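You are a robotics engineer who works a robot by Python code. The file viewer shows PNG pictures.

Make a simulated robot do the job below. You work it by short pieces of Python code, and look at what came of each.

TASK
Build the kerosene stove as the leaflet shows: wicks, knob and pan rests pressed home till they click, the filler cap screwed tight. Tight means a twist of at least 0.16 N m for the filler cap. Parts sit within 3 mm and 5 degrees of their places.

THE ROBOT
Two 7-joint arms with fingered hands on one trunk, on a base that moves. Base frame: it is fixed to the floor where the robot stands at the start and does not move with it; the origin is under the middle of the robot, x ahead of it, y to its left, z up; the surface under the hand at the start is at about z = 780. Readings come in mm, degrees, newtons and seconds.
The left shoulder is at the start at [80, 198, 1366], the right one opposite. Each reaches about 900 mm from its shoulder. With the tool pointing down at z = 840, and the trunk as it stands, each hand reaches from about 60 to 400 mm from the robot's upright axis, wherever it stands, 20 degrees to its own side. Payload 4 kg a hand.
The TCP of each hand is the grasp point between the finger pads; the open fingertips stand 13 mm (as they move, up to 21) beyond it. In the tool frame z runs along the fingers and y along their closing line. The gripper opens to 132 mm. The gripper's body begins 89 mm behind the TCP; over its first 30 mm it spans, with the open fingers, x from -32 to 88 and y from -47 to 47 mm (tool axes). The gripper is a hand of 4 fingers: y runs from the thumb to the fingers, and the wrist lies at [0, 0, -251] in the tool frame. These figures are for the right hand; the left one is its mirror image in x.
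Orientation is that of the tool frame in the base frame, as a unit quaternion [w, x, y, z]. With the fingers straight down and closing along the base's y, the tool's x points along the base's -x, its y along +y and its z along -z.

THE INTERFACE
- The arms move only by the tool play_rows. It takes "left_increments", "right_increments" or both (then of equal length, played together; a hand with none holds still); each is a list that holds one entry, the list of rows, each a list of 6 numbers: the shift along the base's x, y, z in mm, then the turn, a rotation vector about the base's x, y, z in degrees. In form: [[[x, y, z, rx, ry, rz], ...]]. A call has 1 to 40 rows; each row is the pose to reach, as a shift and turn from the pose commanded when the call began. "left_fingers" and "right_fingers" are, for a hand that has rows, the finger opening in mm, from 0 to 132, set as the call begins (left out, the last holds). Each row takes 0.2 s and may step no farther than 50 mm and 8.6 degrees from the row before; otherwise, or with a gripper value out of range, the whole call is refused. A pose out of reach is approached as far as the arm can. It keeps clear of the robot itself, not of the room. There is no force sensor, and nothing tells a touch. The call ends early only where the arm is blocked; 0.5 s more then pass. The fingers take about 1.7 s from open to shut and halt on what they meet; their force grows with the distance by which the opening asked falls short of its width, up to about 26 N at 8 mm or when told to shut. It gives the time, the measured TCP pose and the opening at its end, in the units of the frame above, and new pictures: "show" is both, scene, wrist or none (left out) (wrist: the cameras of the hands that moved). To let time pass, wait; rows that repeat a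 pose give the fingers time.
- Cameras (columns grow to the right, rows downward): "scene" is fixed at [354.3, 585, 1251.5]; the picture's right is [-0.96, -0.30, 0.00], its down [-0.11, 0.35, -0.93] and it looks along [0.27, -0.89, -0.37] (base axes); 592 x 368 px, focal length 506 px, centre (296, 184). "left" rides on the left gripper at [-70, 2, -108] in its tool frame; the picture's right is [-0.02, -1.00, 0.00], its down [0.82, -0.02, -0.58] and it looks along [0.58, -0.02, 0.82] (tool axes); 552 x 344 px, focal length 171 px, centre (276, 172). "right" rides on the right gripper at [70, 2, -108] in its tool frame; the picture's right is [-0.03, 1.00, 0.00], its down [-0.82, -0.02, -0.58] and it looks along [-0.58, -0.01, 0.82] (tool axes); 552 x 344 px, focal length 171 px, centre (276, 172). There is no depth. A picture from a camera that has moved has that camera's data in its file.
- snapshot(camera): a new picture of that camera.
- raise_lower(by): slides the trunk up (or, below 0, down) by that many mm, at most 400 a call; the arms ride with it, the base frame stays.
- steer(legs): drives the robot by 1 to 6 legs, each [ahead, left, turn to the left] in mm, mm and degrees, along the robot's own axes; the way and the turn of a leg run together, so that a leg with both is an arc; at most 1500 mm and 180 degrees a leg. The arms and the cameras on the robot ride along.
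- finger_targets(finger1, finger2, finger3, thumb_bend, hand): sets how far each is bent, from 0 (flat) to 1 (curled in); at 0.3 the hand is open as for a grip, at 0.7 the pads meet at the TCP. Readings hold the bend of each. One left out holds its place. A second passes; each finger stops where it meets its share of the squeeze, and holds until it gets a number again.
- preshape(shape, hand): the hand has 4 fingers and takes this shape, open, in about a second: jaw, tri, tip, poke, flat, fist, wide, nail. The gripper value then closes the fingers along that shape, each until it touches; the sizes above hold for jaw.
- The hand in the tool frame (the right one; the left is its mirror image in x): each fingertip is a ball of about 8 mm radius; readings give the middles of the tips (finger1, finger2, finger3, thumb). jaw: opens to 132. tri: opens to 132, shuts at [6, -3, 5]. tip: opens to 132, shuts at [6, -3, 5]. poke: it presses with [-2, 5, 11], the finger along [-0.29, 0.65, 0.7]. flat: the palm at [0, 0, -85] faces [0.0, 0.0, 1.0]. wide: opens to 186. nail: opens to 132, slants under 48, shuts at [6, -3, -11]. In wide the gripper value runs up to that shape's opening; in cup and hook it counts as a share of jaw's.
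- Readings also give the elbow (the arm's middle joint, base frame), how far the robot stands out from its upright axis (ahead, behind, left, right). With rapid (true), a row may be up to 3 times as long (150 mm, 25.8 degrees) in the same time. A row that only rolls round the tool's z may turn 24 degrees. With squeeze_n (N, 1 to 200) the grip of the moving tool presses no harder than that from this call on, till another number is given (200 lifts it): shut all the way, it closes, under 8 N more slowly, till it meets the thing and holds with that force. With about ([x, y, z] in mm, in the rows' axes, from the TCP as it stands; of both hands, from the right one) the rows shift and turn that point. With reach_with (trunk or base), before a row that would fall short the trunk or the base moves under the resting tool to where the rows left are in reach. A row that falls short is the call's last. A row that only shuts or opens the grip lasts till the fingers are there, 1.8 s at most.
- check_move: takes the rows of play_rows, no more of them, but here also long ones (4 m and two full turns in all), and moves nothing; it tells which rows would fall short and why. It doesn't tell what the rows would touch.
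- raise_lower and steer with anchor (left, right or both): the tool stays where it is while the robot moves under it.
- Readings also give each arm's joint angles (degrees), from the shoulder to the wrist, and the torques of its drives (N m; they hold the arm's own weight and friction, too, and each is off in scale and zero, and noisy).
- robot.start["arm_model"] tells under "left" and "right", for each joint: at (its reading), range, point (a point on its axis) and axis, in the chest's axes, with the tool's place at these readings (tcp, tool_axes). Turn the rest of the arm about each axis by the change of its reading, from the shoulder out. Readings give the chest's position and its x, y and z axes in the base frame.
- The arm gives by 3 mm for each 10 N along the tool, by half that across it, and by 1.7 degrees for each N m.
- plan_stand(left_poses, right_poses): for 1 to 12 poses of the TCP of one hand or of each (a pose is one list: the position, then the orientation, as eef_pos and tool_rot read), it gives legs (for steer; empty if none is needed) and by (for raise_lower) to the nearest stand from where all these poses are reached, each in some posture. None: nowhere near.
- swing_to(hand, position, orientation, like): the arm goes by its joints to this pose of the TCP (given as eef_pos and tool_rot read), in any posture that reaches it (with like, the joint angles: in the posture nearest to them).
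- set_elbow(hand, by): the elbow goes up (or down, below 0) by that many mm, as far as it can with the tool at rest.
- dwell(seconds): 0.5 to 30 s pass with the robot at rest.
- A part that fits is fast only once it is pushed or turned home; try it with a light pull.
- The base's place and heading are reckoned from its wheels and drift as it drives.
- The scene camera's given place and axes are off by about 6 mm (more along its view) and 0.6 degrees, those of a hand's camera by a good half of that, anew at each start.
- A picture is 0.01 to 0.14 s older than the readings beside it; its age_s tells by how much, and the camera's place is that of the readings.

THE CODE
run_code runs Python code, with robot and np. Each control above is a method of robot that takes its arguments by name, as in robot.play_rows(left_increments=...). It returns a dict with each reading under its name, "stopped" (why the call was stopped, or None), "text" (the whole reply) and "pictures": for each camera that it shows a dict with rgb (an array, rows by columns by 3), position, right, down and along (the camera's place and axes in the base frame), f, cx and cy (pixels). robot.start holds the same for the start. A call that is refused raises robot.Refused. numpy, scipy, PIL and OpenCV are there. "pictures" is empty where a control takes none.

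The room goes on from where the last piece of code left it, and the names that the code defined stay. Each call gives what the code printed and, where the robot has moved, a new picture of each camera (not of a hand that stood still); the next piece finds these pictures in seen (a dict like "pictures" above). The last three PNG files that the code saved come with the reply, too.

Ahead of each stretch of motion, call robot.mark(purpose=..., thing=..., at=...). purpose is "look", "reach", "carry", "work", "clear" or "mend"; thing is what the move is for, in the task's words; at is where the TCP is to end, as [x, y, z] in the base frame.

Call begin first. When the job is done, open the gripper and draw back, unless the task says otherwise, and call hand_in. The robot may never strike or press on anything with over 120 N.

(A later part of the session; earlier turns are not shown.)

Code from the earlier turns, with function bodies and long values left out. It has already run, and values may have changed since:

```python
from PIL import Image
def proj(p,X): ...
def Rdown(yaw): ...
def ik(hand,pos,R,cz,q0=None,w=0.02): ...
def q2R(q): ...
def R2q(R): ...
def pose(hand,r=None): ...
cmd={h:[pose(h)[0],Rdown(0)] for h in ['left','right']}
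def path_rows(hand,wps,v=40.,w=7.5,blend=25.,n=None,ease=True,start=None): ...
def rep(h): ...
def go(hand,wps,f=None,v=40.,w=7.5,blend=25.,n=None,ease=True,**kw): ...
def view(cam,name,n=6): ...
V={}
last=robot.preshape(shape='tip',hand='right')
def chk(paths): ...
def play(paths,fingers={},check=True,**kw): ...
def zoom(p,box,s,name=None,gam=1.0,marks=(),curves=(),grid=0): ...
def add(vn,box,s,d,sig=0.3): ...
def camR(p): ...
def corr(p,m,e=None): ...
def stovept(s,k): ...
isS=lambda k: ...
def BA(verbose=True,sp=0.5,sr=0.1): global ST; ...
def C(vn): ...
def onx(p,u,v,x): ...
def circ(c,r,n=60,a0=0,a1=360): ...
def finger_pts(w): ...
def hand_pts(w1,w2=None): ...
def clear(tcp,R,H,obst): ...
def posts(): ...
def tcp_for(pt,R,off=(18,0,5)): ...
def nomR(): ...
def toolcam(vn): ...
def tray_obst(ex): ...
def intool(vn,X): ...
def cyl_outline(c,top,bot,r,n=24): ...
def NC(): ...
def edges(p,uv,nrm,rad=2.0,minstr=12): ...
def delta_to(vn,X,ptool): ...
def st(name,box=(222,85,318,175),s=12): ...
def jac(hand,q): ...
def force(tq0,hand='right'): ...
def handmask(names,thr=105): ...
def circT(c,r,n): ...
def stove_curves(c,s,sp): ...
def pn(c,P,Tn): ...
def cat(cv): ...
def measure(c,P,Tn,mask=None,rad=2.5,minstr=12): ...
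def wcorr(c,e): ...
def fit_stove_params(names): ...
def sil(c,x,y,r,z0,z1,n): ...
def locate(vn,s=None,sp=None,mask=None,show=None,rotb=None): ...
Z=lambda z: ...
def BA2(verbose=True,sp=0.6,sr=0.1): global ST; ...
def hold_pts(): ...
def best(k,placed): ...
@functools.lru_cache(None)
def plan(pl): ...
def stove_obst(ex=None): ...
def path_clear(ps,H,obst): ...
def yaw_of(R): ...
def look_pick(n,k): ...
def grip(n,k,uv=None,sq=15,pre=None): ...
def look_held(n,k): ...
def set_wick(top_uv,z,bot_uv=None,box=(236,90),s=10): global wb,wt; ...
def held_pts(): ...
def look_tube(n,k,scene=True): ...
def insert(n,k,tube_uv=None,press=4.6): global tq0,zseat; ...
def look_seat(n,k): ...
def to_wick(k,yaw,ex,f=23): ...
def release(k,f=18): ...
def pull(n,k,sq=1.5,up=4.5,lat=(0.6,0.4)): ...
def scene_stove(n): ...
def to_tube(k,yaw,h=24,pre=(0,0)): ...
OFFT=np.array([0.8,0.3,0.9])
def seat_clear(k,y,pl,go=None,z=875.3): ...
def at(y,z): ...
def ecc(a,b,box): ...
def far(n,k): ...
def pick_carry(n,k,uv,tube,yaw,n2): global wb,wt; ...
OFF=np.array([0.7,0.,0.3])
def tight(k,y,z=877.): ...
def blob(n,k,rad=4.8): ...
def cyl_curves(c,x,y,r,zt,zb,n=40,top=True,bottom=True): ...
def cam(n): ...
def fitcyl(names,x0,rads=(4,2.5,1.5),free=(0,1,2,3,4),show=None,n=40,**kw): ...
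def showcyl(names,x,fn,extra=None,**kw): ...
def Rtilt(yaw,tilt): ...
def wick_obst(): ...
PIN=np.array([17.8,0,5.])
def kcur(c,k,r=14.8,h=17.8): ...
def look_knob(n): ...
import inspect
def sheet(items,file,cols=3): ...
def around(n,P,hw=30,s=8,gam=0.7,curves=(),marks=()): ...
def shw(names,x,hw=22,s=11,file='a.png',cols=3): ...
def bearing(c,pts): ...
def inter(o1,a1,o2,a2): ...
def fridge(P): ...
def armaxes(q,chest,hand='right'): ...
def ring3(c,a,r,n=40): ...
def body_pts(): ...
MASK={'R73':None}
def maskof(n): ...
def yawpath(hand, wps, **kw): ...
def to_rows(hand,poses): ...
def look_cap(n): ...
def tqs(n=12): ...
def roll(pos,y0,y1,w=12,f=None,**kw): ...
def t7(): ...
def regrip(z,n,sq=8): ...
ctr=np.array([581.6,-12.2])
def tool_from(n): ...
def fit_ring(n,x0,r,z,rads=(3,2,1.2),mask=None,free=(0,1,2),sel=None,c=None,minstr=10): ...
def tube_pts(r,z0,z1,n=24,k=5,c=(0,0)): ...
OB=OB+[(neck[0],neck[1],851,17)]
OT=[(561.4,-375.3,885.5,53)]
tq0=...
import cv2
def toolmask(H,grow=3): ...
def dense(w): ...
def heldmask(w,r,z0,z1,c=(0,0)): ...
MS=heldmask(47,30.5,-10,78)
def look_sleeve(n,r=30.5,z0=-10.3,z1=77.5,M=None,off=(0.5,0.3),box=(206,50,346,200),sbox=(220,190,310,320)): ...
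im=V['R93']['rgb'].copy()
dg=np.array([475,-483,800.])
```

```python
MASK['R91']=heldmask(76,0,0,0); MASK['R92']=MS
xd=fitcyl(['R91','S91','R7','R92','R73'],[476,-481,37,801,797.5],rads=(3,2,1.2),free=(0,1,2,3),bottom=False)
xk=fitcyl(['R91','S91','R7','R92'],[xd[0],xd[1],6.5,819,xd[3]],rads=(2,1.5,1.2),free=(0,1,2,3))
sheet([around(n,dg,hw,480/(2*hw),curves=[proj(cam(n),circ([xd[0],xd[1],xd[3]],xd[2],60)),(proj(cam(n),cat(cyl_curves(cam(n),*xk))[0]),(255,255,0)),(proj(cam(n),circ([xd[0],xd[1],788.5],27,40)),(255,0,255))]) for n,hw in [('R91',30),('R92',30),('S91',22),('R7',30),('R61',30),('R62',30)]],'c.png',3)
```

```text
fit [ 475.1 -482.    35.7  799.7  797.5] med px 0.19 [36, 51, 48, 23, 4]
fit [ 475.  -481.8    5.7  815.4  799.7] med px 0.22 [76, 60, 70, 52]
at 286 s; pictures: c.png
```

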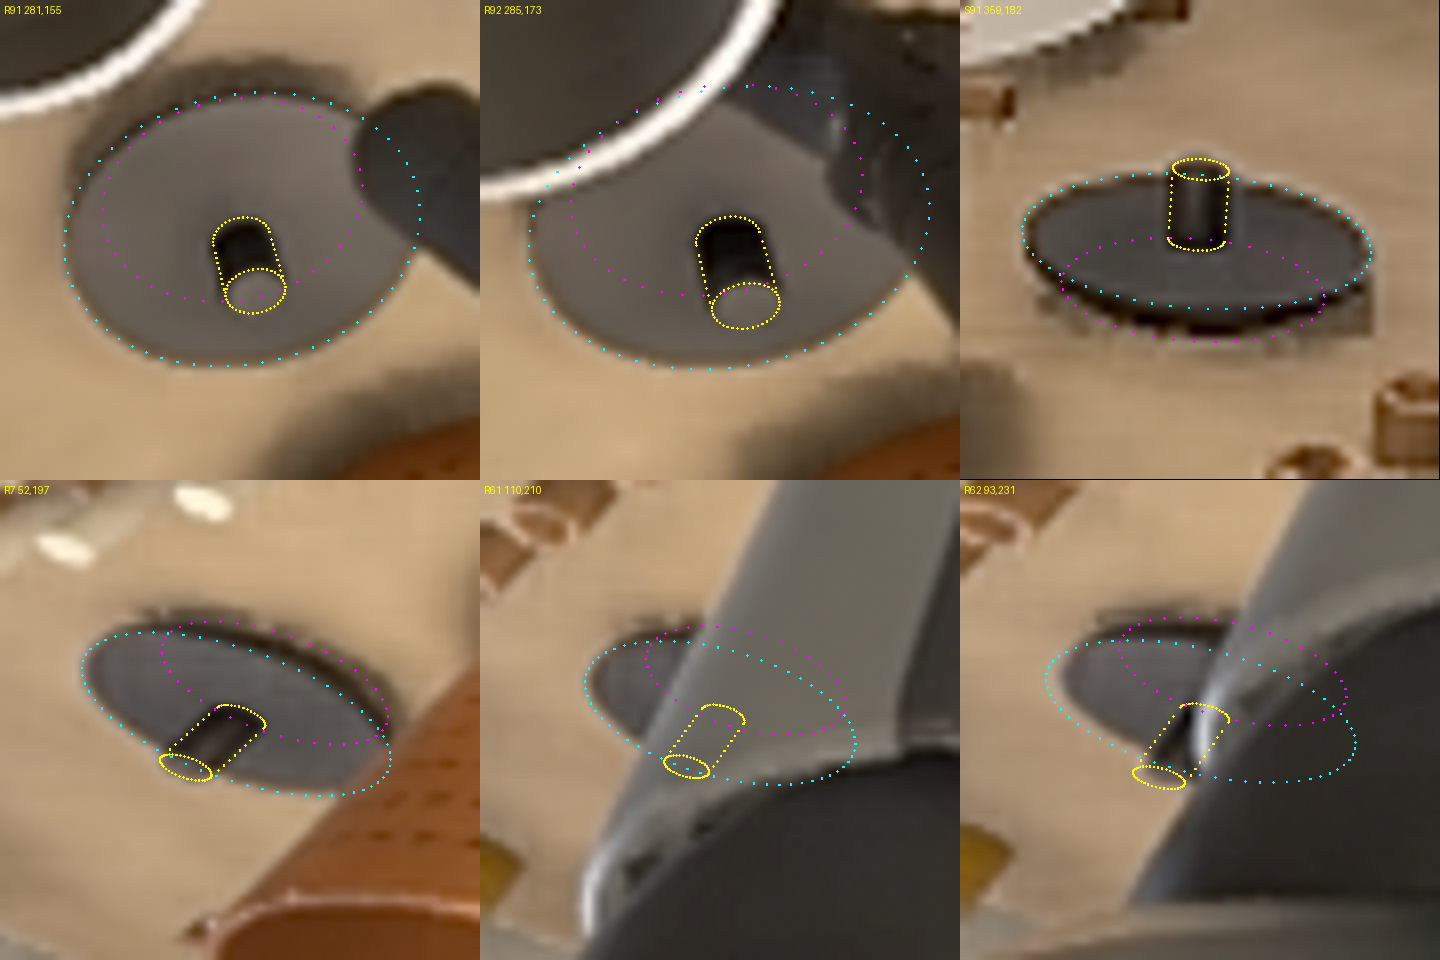

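```python
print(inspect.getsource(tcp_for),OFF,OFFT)
RD=Rtilt(17,-8)
kn=np.array([475.0,-481.9,809.6])
tcpd=kn-RD@np.array(PIN)-[0.8,0.3,0.3]
OBs=OB+[(*ctr,927,30.5)]
robot.mark(purpose='clear',thing='inner sleeve',at=[581.7,-12.1,975])
go('right',[(np.array([581.7,-12.1,915.5]),None)],f=68,n=1)
if last['right_gripper_width']<60: go('right',[(cmd['right'][0],None)],n=1)
view('right','R96'); view('scene','S96')
ps1=path_rows('right',[(np.array([581.7,-12.1,982.]),None),(np.array([560,-110,985.]),None)],v=40,blend=15)
ps=path_rows('right',[(np.array([581.7,-12.1,982.]),None),(np.array([560,-110,985.]),None),(tcpd+[0,40,110],RD),(tcpd+[0,0,70],RD),(tcpd+[0,0,24],RD)],v=42,blend=15)
H=np.vstack([hand_pts(68),body_pts()])
print(len(ps),path_clear(ps[:1],H,OB),path_clear(ps,H,OB),path_clear(ps,np.vstack([hand_pts(34),body_pts()]),OT),clear(tcpd,RD,np.vstack([hand_pts(34),body_pts()]),OT))
M96=heldmask(68,30.5,-10,78)
p,Rt,c=locate('R96',mask=M96)
xs=fit_ring('R96',ctr,28.1,926.6,rads=(2,1.2),free=(0,1,3),c=c)
```

```text
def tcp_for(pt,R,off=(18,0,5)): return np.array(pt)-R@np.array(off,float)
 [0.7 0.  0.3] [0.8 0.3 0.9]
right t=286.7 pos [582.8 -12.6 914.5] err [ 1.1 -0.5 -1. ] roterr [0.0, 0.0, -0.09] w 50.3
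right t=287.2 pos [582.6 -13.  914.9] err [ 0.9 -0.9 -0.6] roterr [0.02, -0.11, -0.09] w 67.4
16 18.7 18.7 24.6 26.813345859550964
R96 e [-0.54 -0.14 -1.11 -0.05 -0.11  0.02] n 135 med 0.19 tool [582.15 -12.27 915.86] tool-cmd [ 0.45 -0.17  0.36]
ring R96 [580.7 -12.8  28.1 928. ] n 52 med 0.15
at 287 s; pictures: scene, right
```

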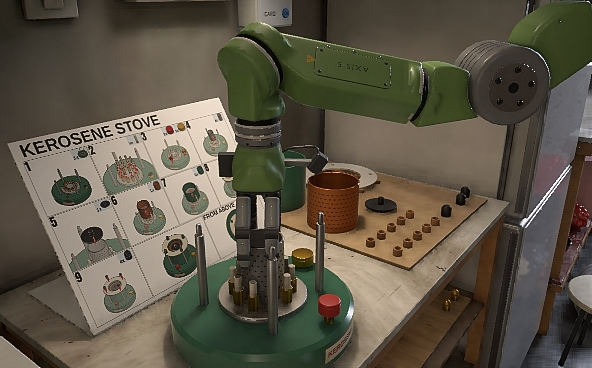

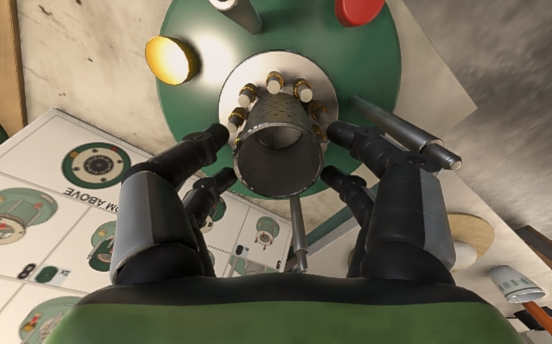

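```python
ps=path_rows('right',[(np.array([581.7,-12.1,982.]),None),(np.array([560,-110,985.]),None),(tcpd+[-8,50,125],RD),(tcpd+[0,0,85],RD),(tcpd+[0,0,45],RD)],v=42,blend=15)
print(path_clear(ps,H,OB),path_clear(ps,H,OT))
assert min(path_clear(ps,H,OB),path_clear(ps,H,OT))>8
robot.mark(purpose='reach',thing='flame disc',at=list(tcpd))
play({'right':ps})
view('right','R97'); view('scene','S97'); MASK['R97']=heldmask(68,0,0,0)
xk2=fitcyl(['R97'],xk,rads=(2,1.5,1.2),free=(0,1),show='a.png')
xd2=fitcyl(['R97'],xd,rads=(2,1.5,1.2),free=(0,1),bottom=False)
p,Rt=tool_from('R97'); print(p,p-cmd['right'][0])
MASK['S97']=None
xs2=fitcyl(['S97'],[*ctr,30.5,926.8,839],rads=(2,1.2),free=(0,3),bottom=False,show='b.png')
```

```text
18.7 23.3
right t=291.5 pos [ 491.3 -474.7  862.5] err [0.9 2.5 0.8] roterr [-0.15, -0.02, 0.05] w 67.6
fit [ 474.5 -482.3    5.7  815.4  799.7] med px 0.39 [66]
fit [ 475.3 -483.    35.7  799.7  797.5] med px 0.23 [45]
[ 490.8 -475.9  863.9] [0.4 1.3 2.2]
fit [581.5 -12.2  30.5 928.1 839. ] med px 0.22 [41]
at 292 s; pictures: scene, right, a.png, b.png
```

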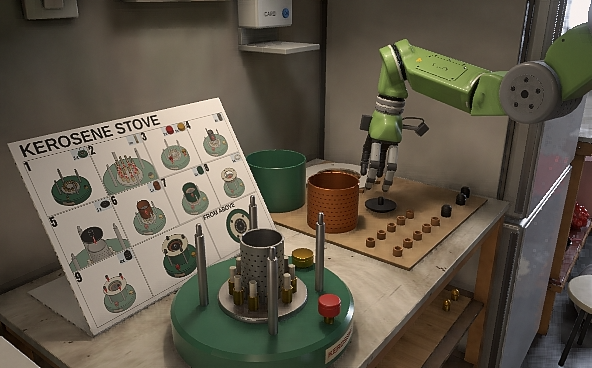

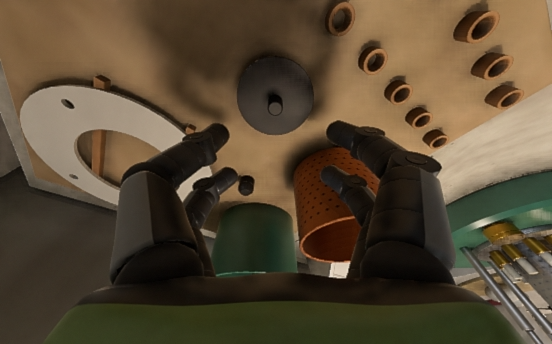

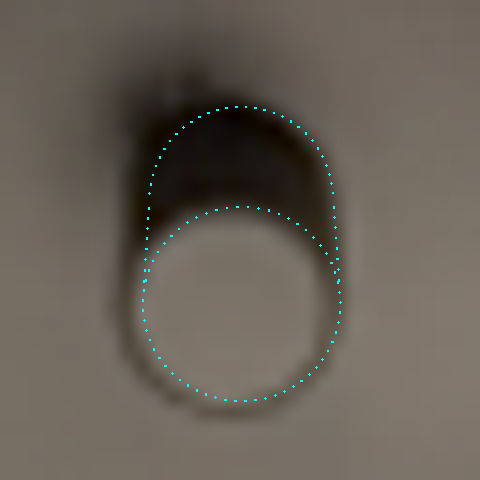

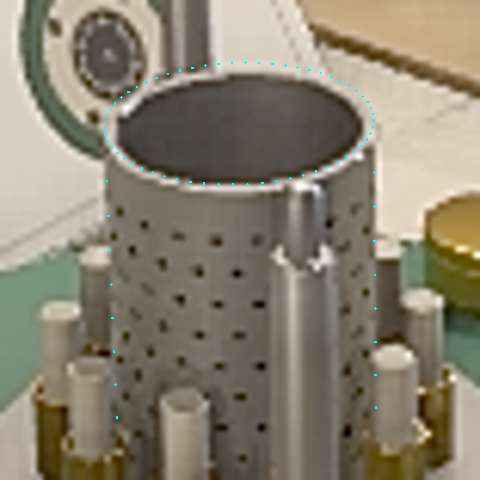

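```python
kn=np.array([475.3,-482.9,809.6])
tcpd=kn-RD@np.array(PIN)-[0.6,0.9,0.6]
go('right',[(tcpd,None)],f=30,v=16)
view('right','R98'); view('scene','S98'); MASK['R98']=heldmask(30,0,0,0)
xd2=fitcyl(['R98'],[475.3,-482.9,35.7,799.7,797.5],rads=(2.5,1.5,1.2),free=(0,1,3),bottom=False)
p,Rt=tool_from('R98'); c=cam('R98'); print(p-cmd['right'][0], Rt.T@(np.array([xd2[0],xd2[1],xd2[3]+10])-p), last['right_fingertips'])
zoom(V['R98'],(216,60,336,190),8,'a.png',gam=0.6,curves=[proj(c,circ([xd2[0],xd2[1],xd2[3]],35.7,60)),(proj(c,cat(cyl_curves(c,xd2[0],xd2[1],6.2,xd2[3]+16,xd2[3]))[0]),(255,255,0))])
sheet([around('S98',kn,22,20)],'b.png',1)
```

```text
right t=293.0 pos [ 491.2 -479.8  817.1] err [ 0.3 -0.9  0.7] roterr [-0.15, -0.02, 0.05] w 27.9
fit [ 474.1 -482.7   35.7  799.1  797.5] med px 0.13 [42]
[-0.7 -0.4  0.8] [17.3  1.4  5.8] [[17.8, 20.3, 4.9], [-17.9, 21.9, 5.0], [-17.9, -21.3, 5.5], [17.9, -22.5, 5.0]]
at 293 s; pictures: scene, right, a.png, b.png
```

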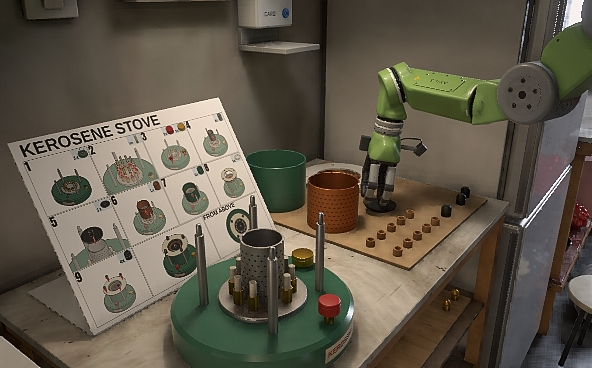

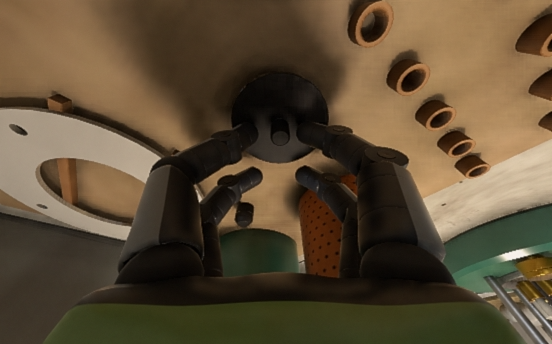

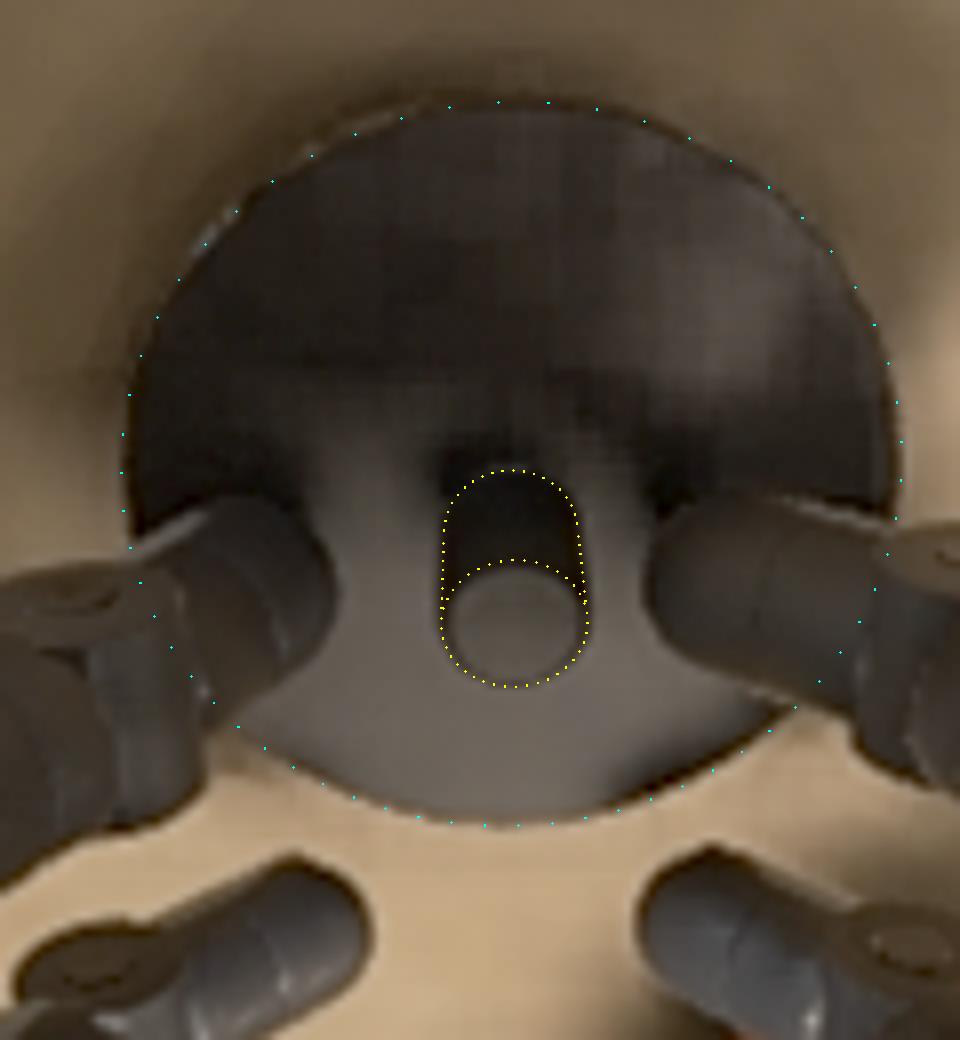

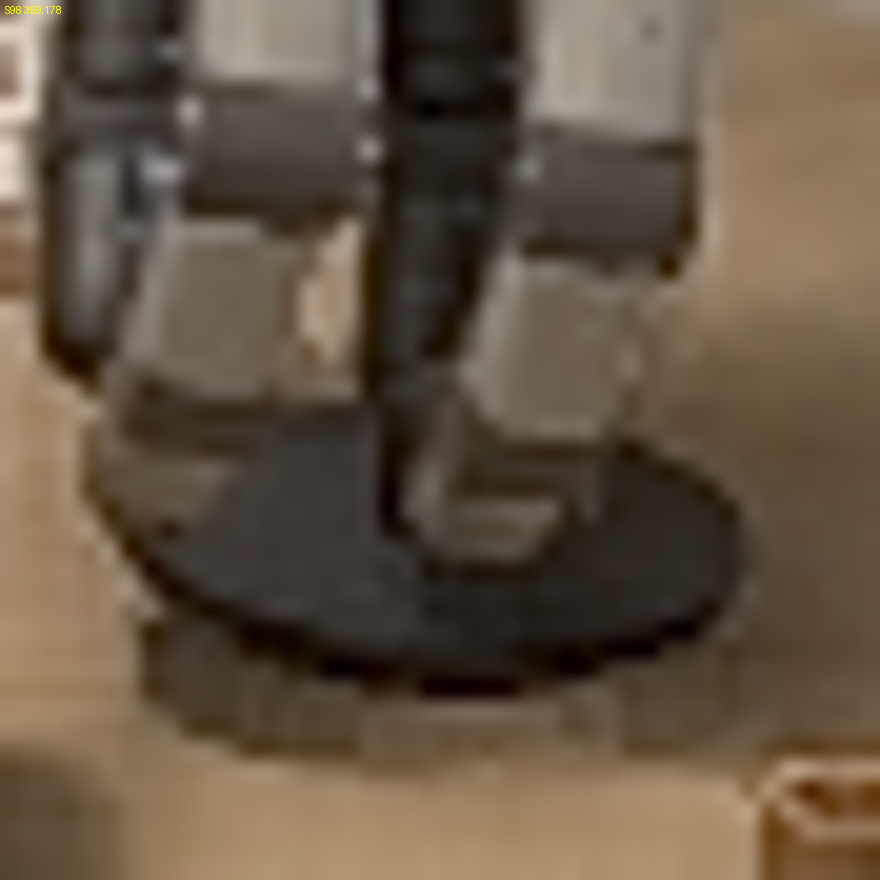

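```python
go('right',[(tcpd,None)],f=0,n=1,squeeze_n=15)
view('right','R99'); MASK['R99']=heldmask(6,0,0,0)
print(last['right_fingertips'])
xd3=fitcyl(['R99'],xd2,rads=(2.5,1.5,1.2),free=(0,1,3),bottom=False)
p,Rt=tool_from('R99'); db=Rt.T@(np.array([xd3[0],xd3[1],xd3[3]])-p); print('disc top centre in tool',db)
c=cam('R99'); zoom(V['R99'],(216,60,336,190),8,'a.png',gam=0.6,curves=[proj(c,circ([xd3[0],xd3[1],xd3[3]],35.7,60)),(proj(c,cat(cyl_curves(c,xd3[0],xd3[1],6.2,xd3[3]+16,xd3[3]))[0]),(255,255,0))])
SL=np.array([581.3,-12.5,927.5])
tgd=SL+[0,0,11.2+6]-RD@db-[0.7,0,0.5]
ps=path_rows('right',[(tcpd+[-3,0,50],None),(tcpd+[-25,40,150],None),(np.array([562,-125,tgd[2]+25]),None),(tgd+[0,0,22],None),(tgd,None)],v=40,blend=15)
Hd=np.vstack([hand_pts(6),body_pts(),np.c_[(circ([0,0,0],35.7,30)@RD)+db,np.zeros(30)],np.c_[(circ([0,0,-11.2],27,30)@RD)+db,np.zeros(30)]])
print(len(ps),tgd,path_clear(ps,Hd,OB),path_clear(ps,Hd,OT))
```

```text
right t=294.3 pos [ 491.2 -479.7  817.1] err [ 0.3 -0.8  0.7] roterr [-0.15, -0.02, 0.05] w 6.9
[[18.1, 15.5, 5.1], [-17.5, 6.2, 6.8], [-17.7, -9.1, 5.4], [18.5, -14.2, 5.7]]
fit [ 474.3 -483.2   35.7  799.4  797.5] med px 0.2 [31]
disc top centre in tool [18.7  0.7 15.5]
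18 [596.5  -8.4 962.1] 23.1 28.5
at 294 s; pictures: scene, right, a.png
```

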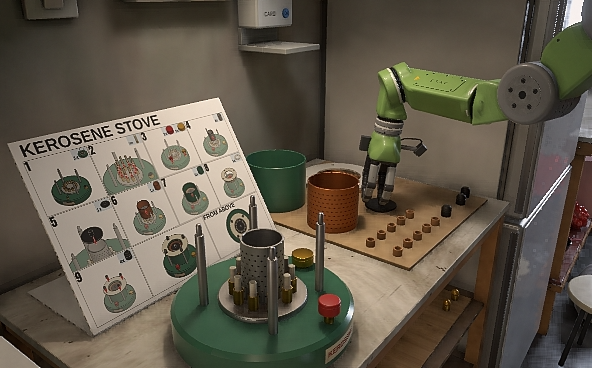

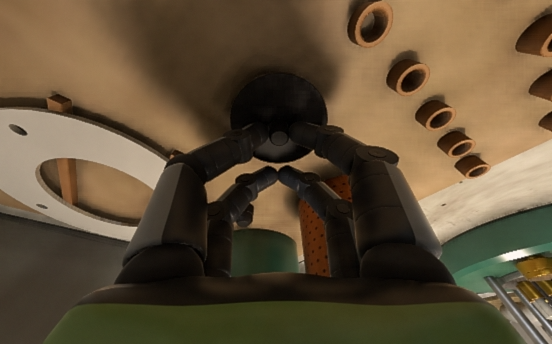

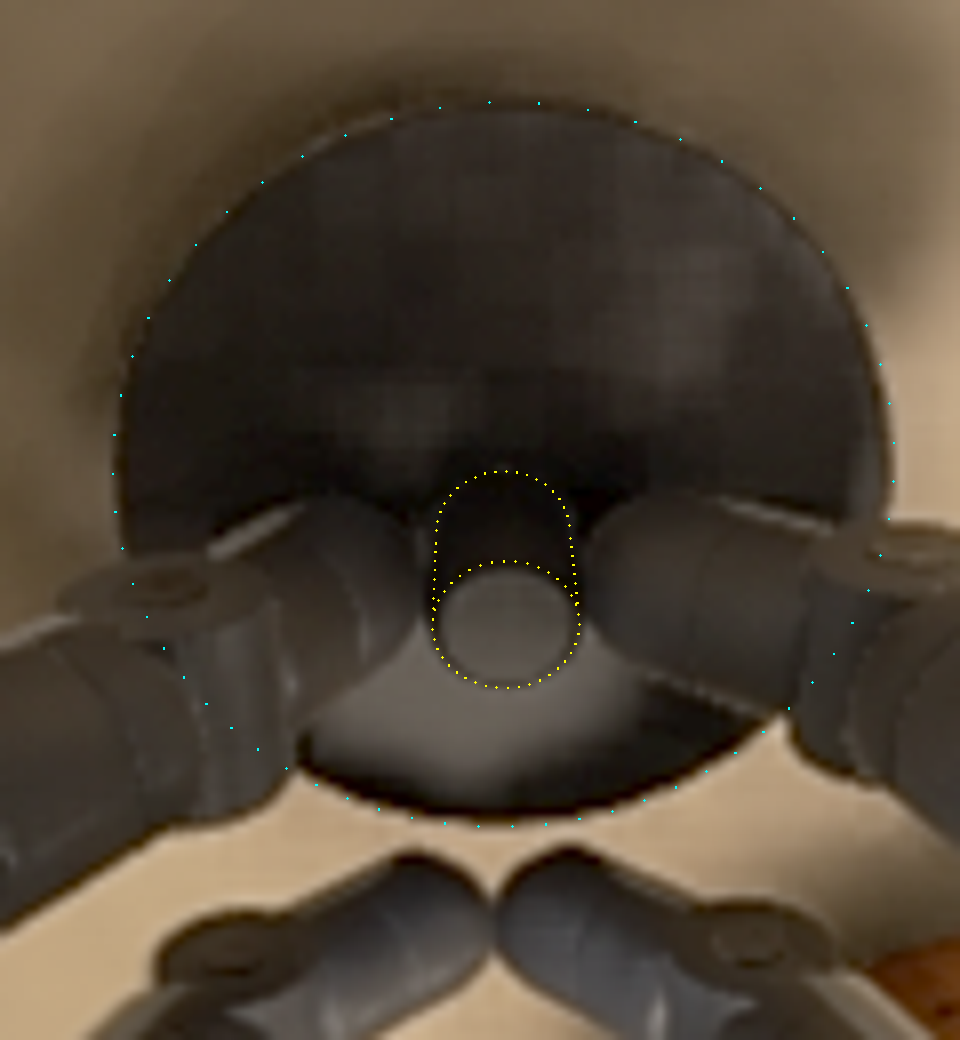

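```python
go('right',[(tcpd,None)],n=2)
print(last['right_fingertips'])
ft=np.array(last['right_fingertips']); assert 18<ft[0,1]-ft[3,1]<27.5
robot.mark(purpose='carry',thing='flame disc',at=list(tgd))
play({'right':ps})
view('right','R100'); view('scene','S100'); tq0=np.array(last['right_joint torques']); print(last['right_fingertips'])
MD=heldmask(6,35.7,12,18,(18.5,0.5))
def look_disc(n):
    p,Rt,c=locate(n,mask=MD); cs=C('S'+n[1:]); MASK[n]=heldmask(6,0,0,0)
    d=p+Rt@db; x=fitcyl([n],[d[0],d[1],35.7,d[2],d[2]-3],rads=(2.5,1.5,1.2),free=(0,1,3),bottom=False); print('by hand',d,force(tq0))
    zoom(V[n],(206,40,346,190),7,'a.png',gam=0.6,curves=[proj(c,circ([x[0],x[1],x[3]],35.7,60)),(proj(c,circ([SL[0],SL[1],x[3]],35.7,60)),(255,255,0)),(proj(c,circ(SL,30.5,60)),(255,0,255))])
    zoom(V['S'+n[1:]],(220,195,310,285),11,'b.png',gam=0.7,curves=[proj(cs,circ([x[0],x[1],x[3]],35.7,60)),(proj(cs,circ([SL[0],SL[1],x[3]-11.2],27,60)),(255,255,0)),(proj(cs,circ(SL,30.5,60)),(255,0,255))])
    return x
look_disc('R100')
```

```text
right t=295.0 pos [ 491.2 -479.8  816.8] err [ 0.3 -0.9  0.4] roterr [-0.15, -0.02, 0.05] w 5.5
[[19.2, 12.5, 3.7], [-18.6, 4.2, 4.8], [-17.9, -5.9, 4.1], [17.9, -10.6, 5.1]]
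right t=299.7 pos [596.8  -7.8 964.3] err [0.3 0.6 2.2] roterr [-0.15, -0.02, 0.05] w 5.8
[[19.2, 12.5, 3.7], [-18.6, 4.2, 4.8], [-17.9, -5.9, 4.1], [18.6, -11.2, 4.2]]
R100 e [ 0.05 -2.21 -1.07 -0.1  -0.02  0.06] n 132 med 0.18 tool [596.38  -8.1  964.01] tool-cmd [-0.11  0.26  1.87]
fit [580.6 -12.   35.7 946.  943. ] med px 0.22 [38]
by hand [580.5 -12.3 946. ] (array([0., 0., 0.]), -0.0)
at 300 s; pictures: scene, right, a.png, b.png
```

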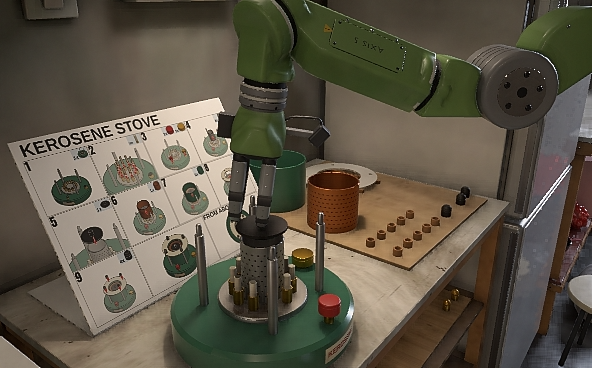

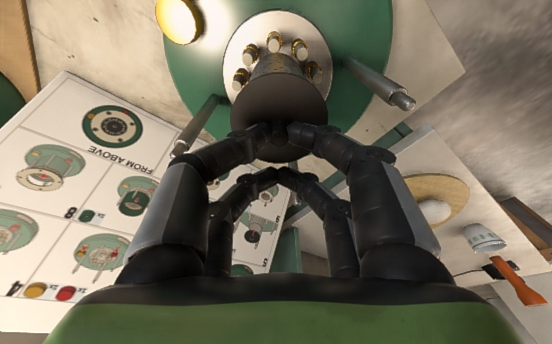

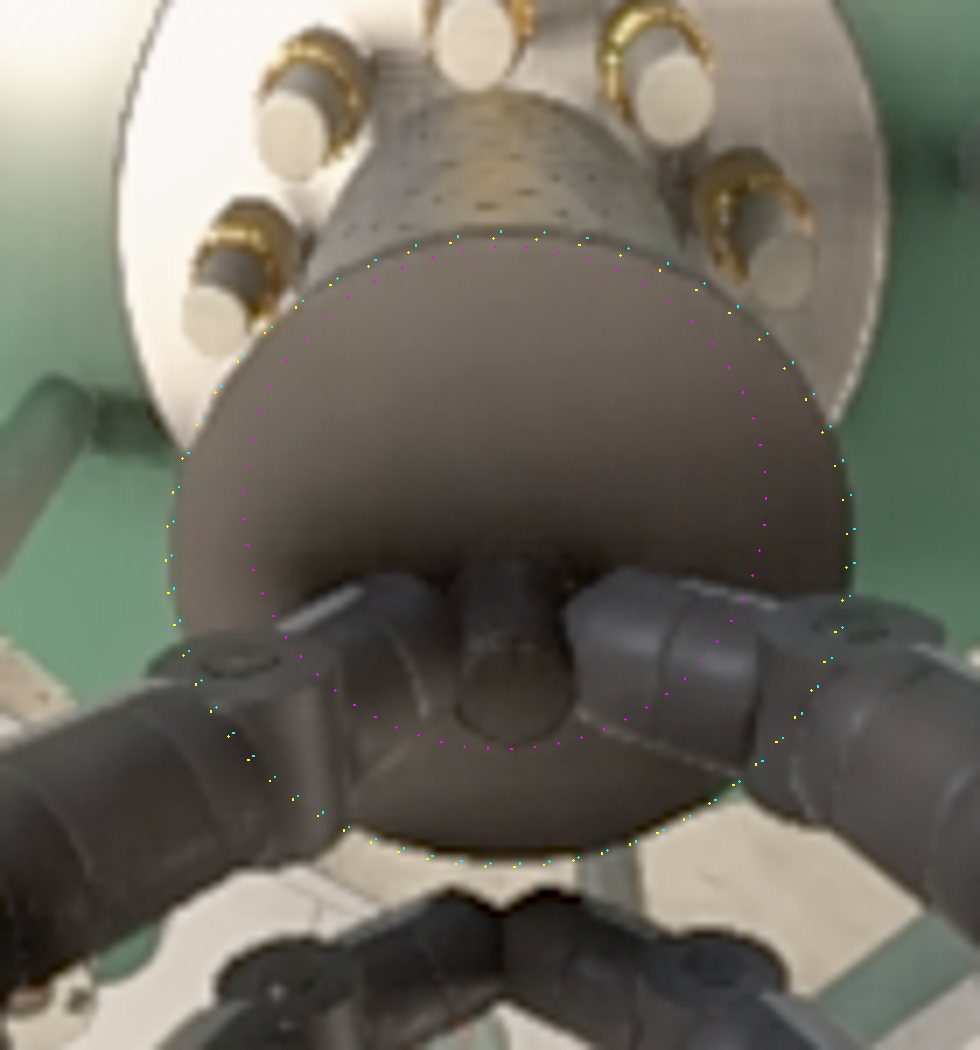

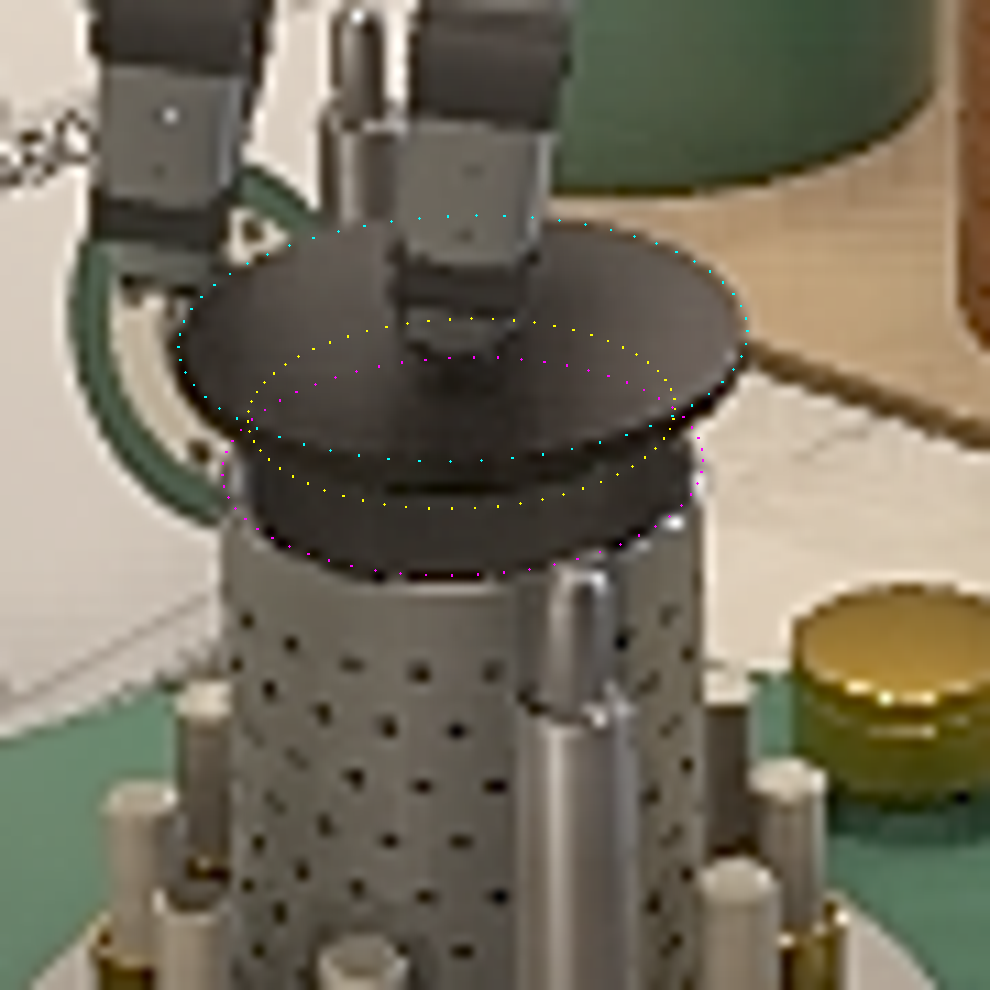

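```python
tg=tgd+[0.4,-0.2,0]; tg[2]=945.5
robot.mark(purpose='carry',thing='flame disc',at=list(tg))
go('right',[(tg,None)],v=5)
view('right','R101'); view('scene','S101'); look_disc('R101')
```

```text
right t=300.9 pos [596.7  -8.4 946.9] err [-0.2  0.2  1.4] roterr [-0.15, -0.02, 0.05] w 5.8
R101 e [ 0.02 -0.8  -1.78 -0.    0.03 -0.03] n 126 med 0.18 tool [596.6   -8.39 947.57] tool-cmd [-0.28  0.17  2.07]
fit [581.  -12.4  35.7 930.  926.6] med px 0.14 [36]
by hand [580.8 -12.6 929.6] (array([ 0.4, -0.8,  1.9]), 2.3565672316237505)
at 301 s; pictures: scene, right, a.png, b.png
```

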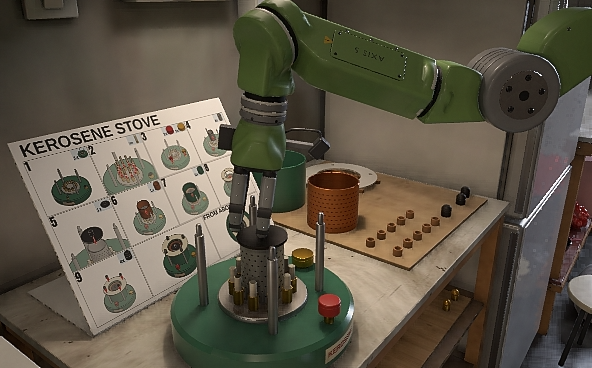

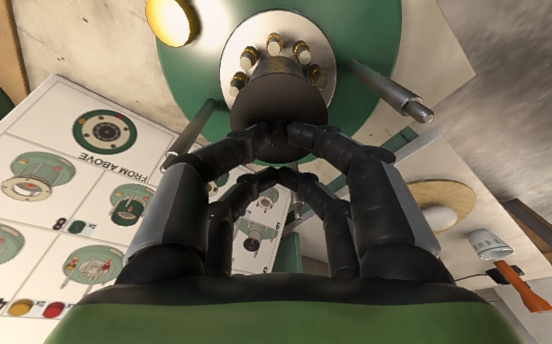

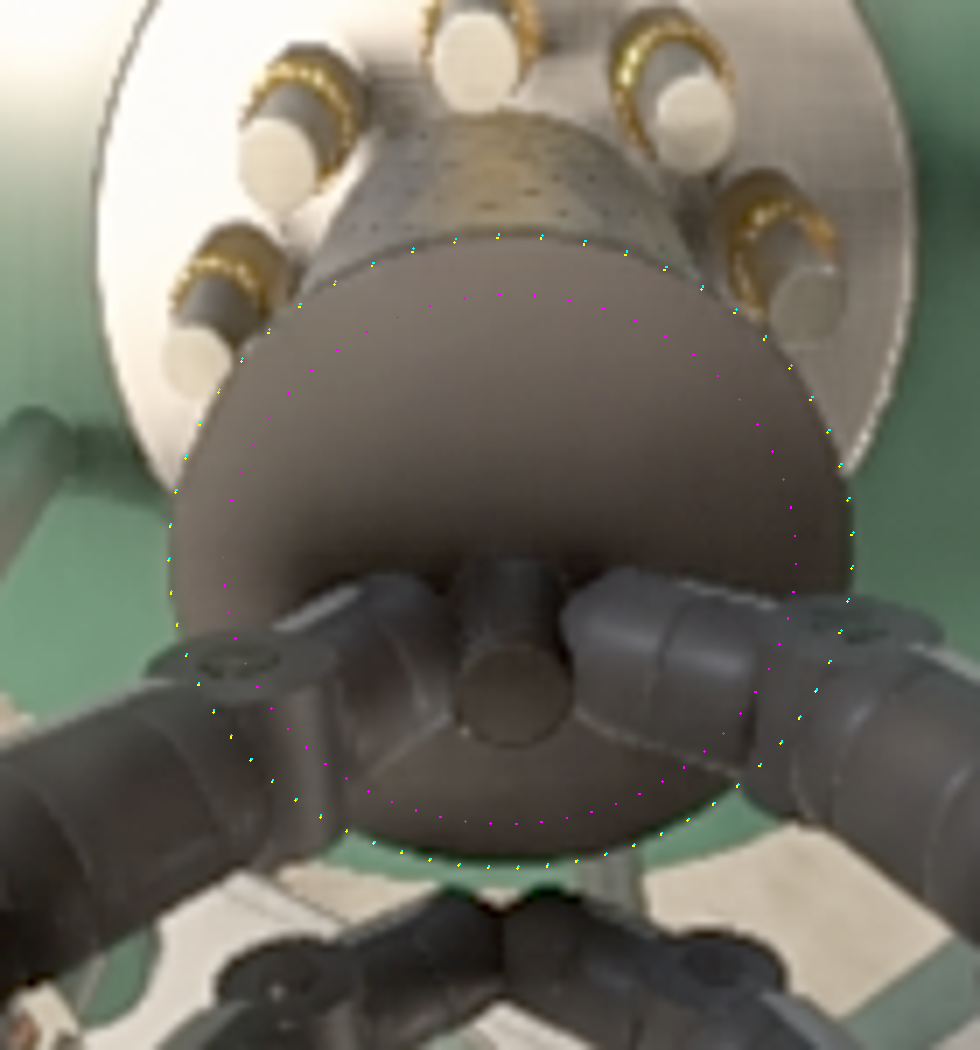

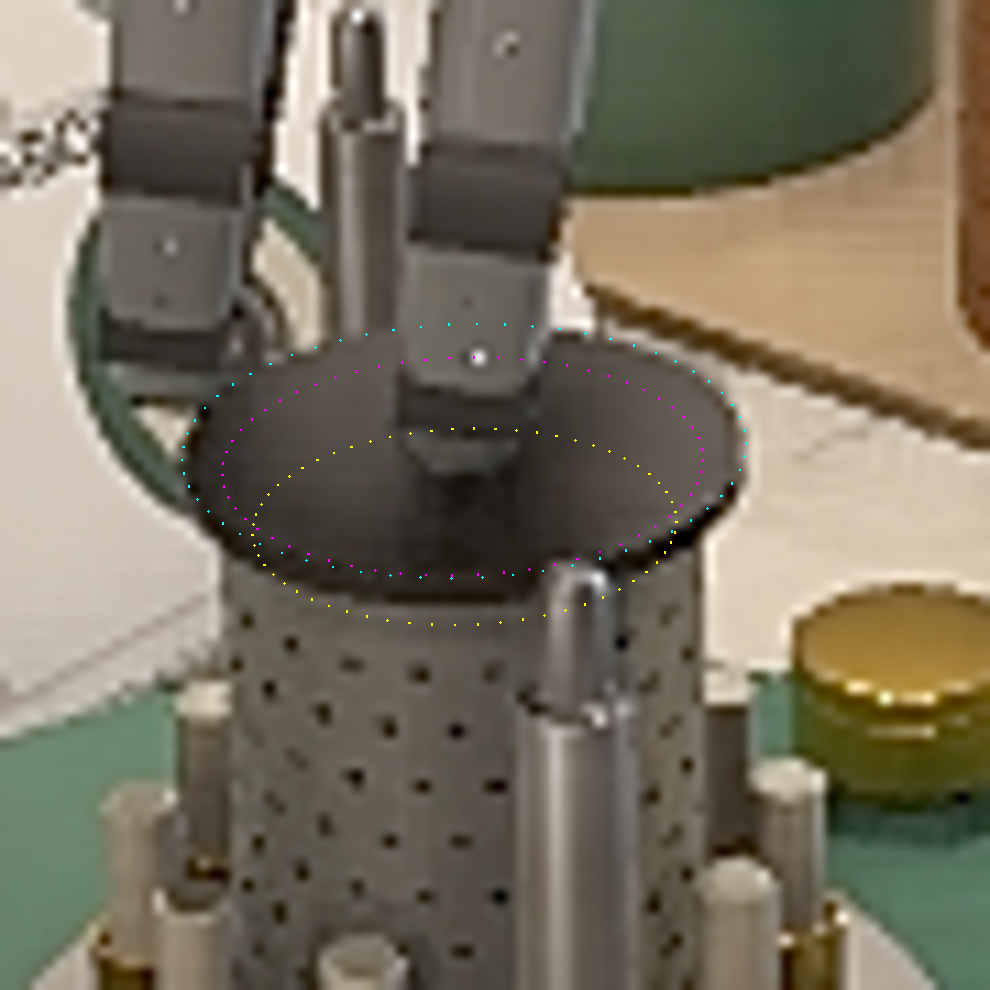

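```python
for n in ['R2','R3']: MASK[n]=heldmask(132,0,0,0)
for n in ['R4','R64']: MASK[n]=heldmask(36,0,0,0)
xc=fitcyl(['S97','R6','R97','R3','R64','R7'],[561.4,-375.3,53,885.5,788.5],rads=(2,1.5,1.0),free=(0,1,2,3),show='a.png')
dgr=[715,-450,71,885,788.5]
showcyl(['S97','R97','R2','R91','R78','R98'],dgr,'b.png')
```

```text
fit [ 562.6 -376.5   53.3  886.   788.5] med px 0.22 [67, 0, 27, 37, 16, 26]
at 301 s; pictures: a.png, b.png
```

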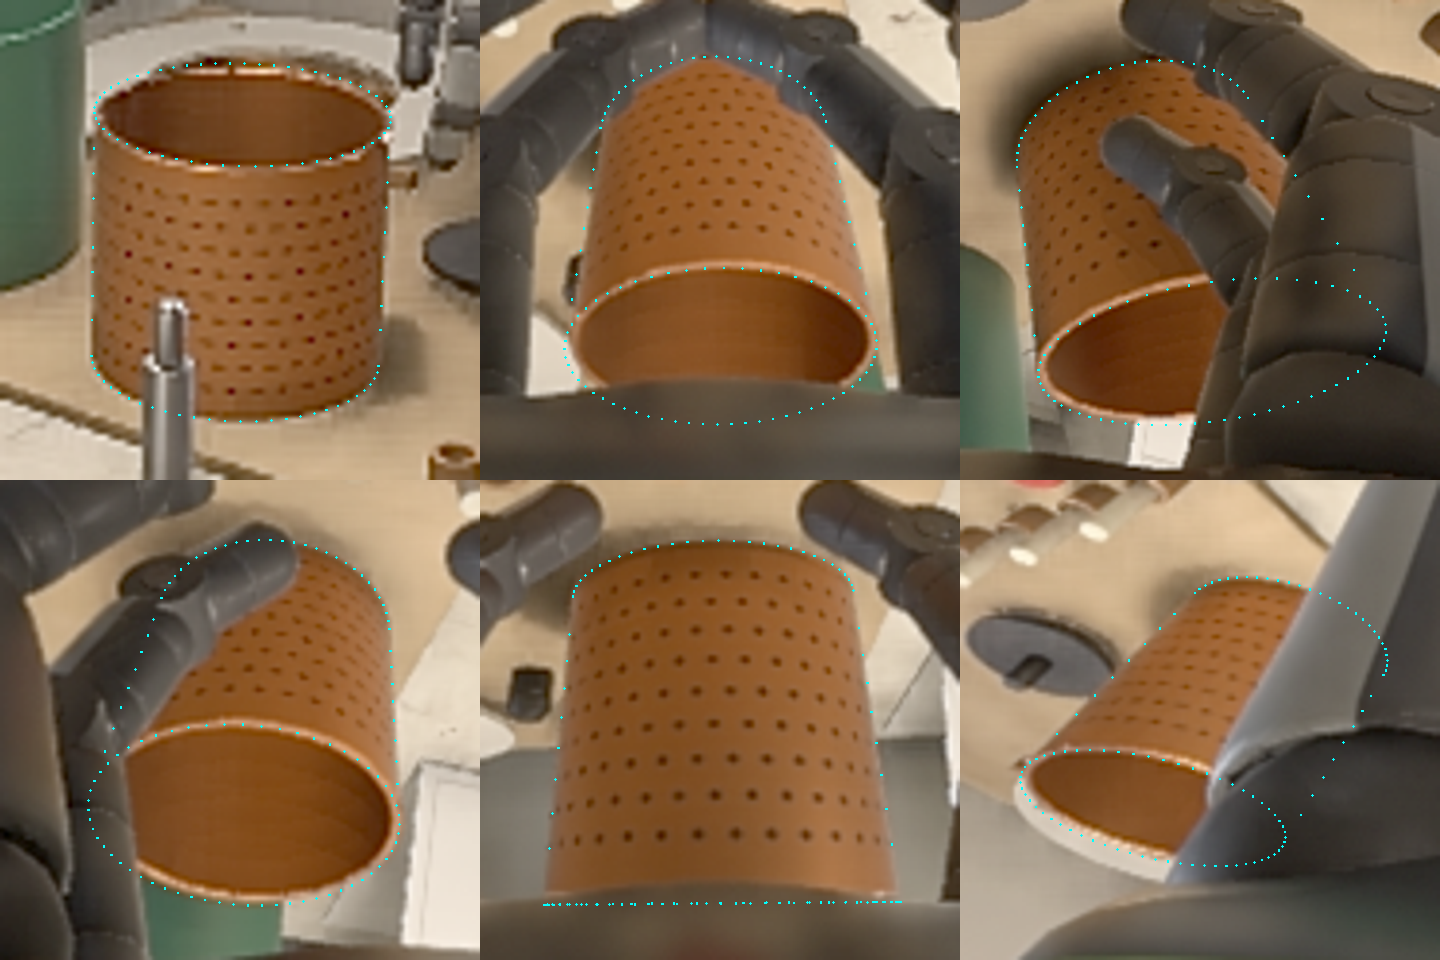

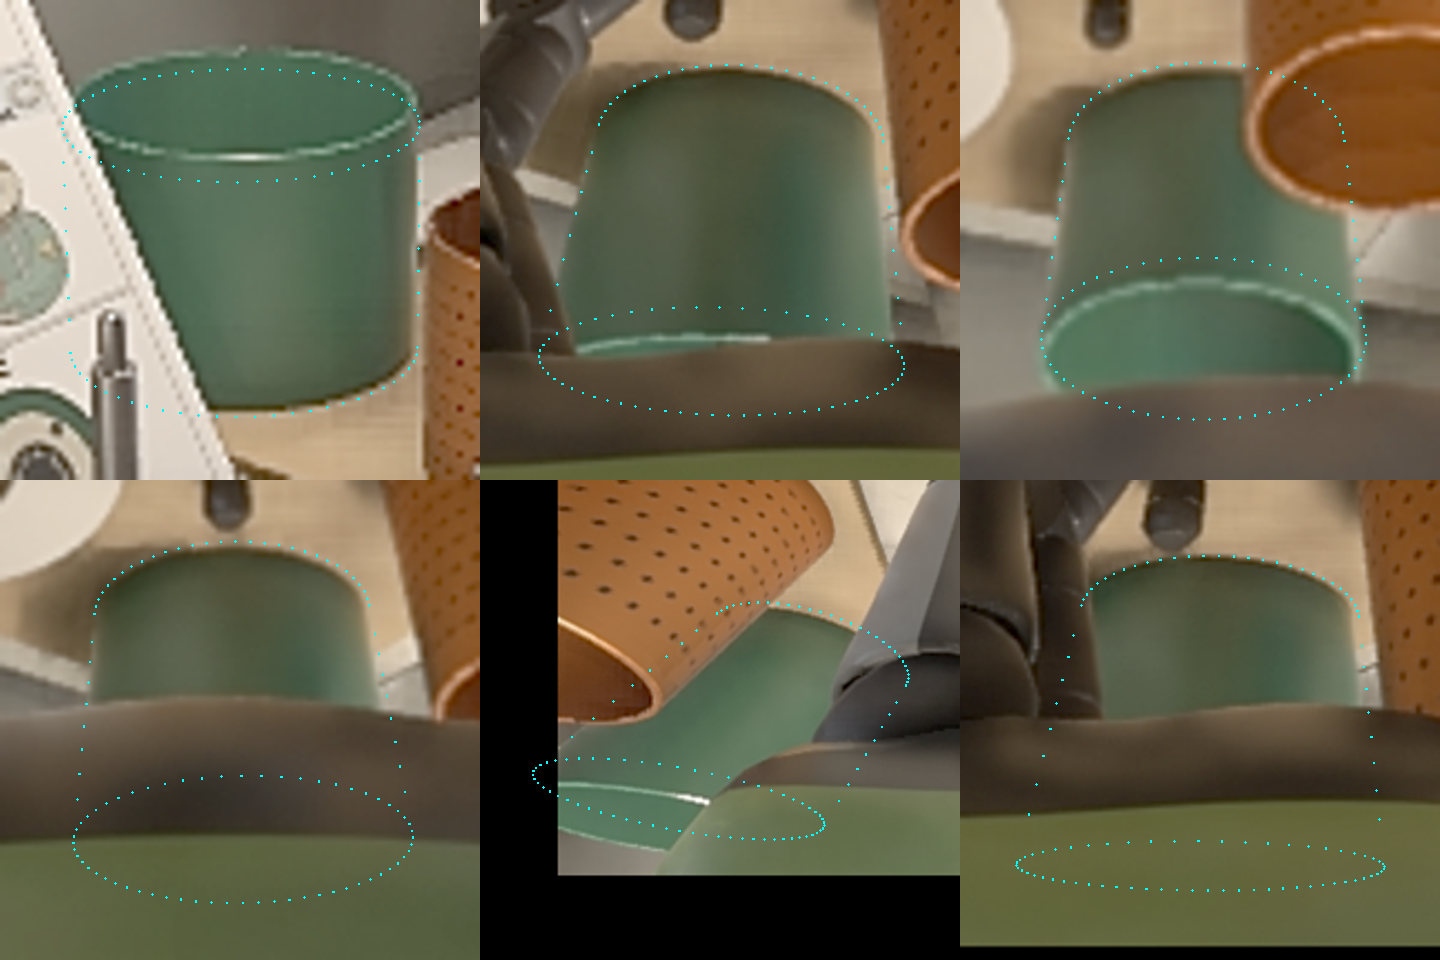

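```python
robot.mark(purpose='clear',thing='flame disc',at=list(cmd['right'][0]+[0,0,45]))
go('right',[(cmd['right'][0]+[0,0,1.0],None)],f=28,n=1)
if last['right_gripper_width']<18: go('right',[(cmd['right'][0],None)],n=1)
RV=Rdown(-15.5)
ps=path_rows('right',[(cmd['right'][0]+[0,0,48],None),(np.array([575,-130,992.]),Rtilt(5,-4)),(np.array([561.5,-350,945.]),RV),(np.array([561.5,-376.3,918.]),RV)],v=42,blend=15)
OT=[(562,-376,885,53),(714,-452,894,69)]
H=np.vstack([hand_pts(126),body_pts()])
print(len(ps),path_clear(ps,H,OB),path_clear(ps,H,OT),clear(np.array([562,-376,874]),RV,H,OT))
assert path_clear(ps,H,OB)>4
robot.mark(purpose='reach',thing='outer sleeve',at=[561.5,-376.3,874])
play({'right':ps},{'right':126})
view('right','R102'); view('scene','S102'); MASK['R102']=heldmask(126,0,0,0)
xo=fit_ring('R102',(562,-376),52.8,884.5,rads=(1.5,1),mask=MASK['R102']); xi=fit_ring('R102',(562,-376),50.3,884.5,rads=(1.5,1),mask=MASK['R102'])
c=cam('R102'); print(tool_from('R102')[0]-cmd['right'][0],last['right_fingertips'])
zoom(V['R102'],(176,40,376,230),5,'a.png',gam=0.7,curves=[proj(c,cat(cyl_curves(c,xo[0],xo[1],xo[2],884.5,788.5))[0]),(proj(c,circ([xi[0],xi[1],884.5],xi[2],60)),(255,255,0))])
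cs=C('S102'); zoom(V['S102'],(220,195,310,325),8,'b.png',gam=0.7,curves=[proj(cs,circ([*ctr,930],35.7,60))])
```

```text
right t=301.6 pos [596.7  -8.5 946.7] err [-0.2  0.1  0.2] roterr [-0.27, -0.04, 0.04] w 7.7
right t=302.3 pos [596.8  -8.7 946.4] err [-0.1 -0.1 -0.1] roterr [-0.17, 0.09, 0.05] w 36.8
12 7.7 26.6 6.797561154813907
right t=305.8 pos [ 563.4 -375.9  918.1] err [1.9 0.4 0.1] roterr [-0.23, 0.03, -0.13] w 125.5
ring R102 [ 563.  -376.8   53.   884.5] n 73 med 0.13
ring R102 [ 562.7 -376.3   50.4  884.5] n 69 med 0.13
[ 0.7 -0.3  0.6] [[17.6, 71.1, 5.1], [-18.3, 71.2, 5.4], [-18.3, -71.4, 4.9], [17.8, -70.9, 6.5]]
at 306 s; pictures: scene, right, a.png, b.png
```

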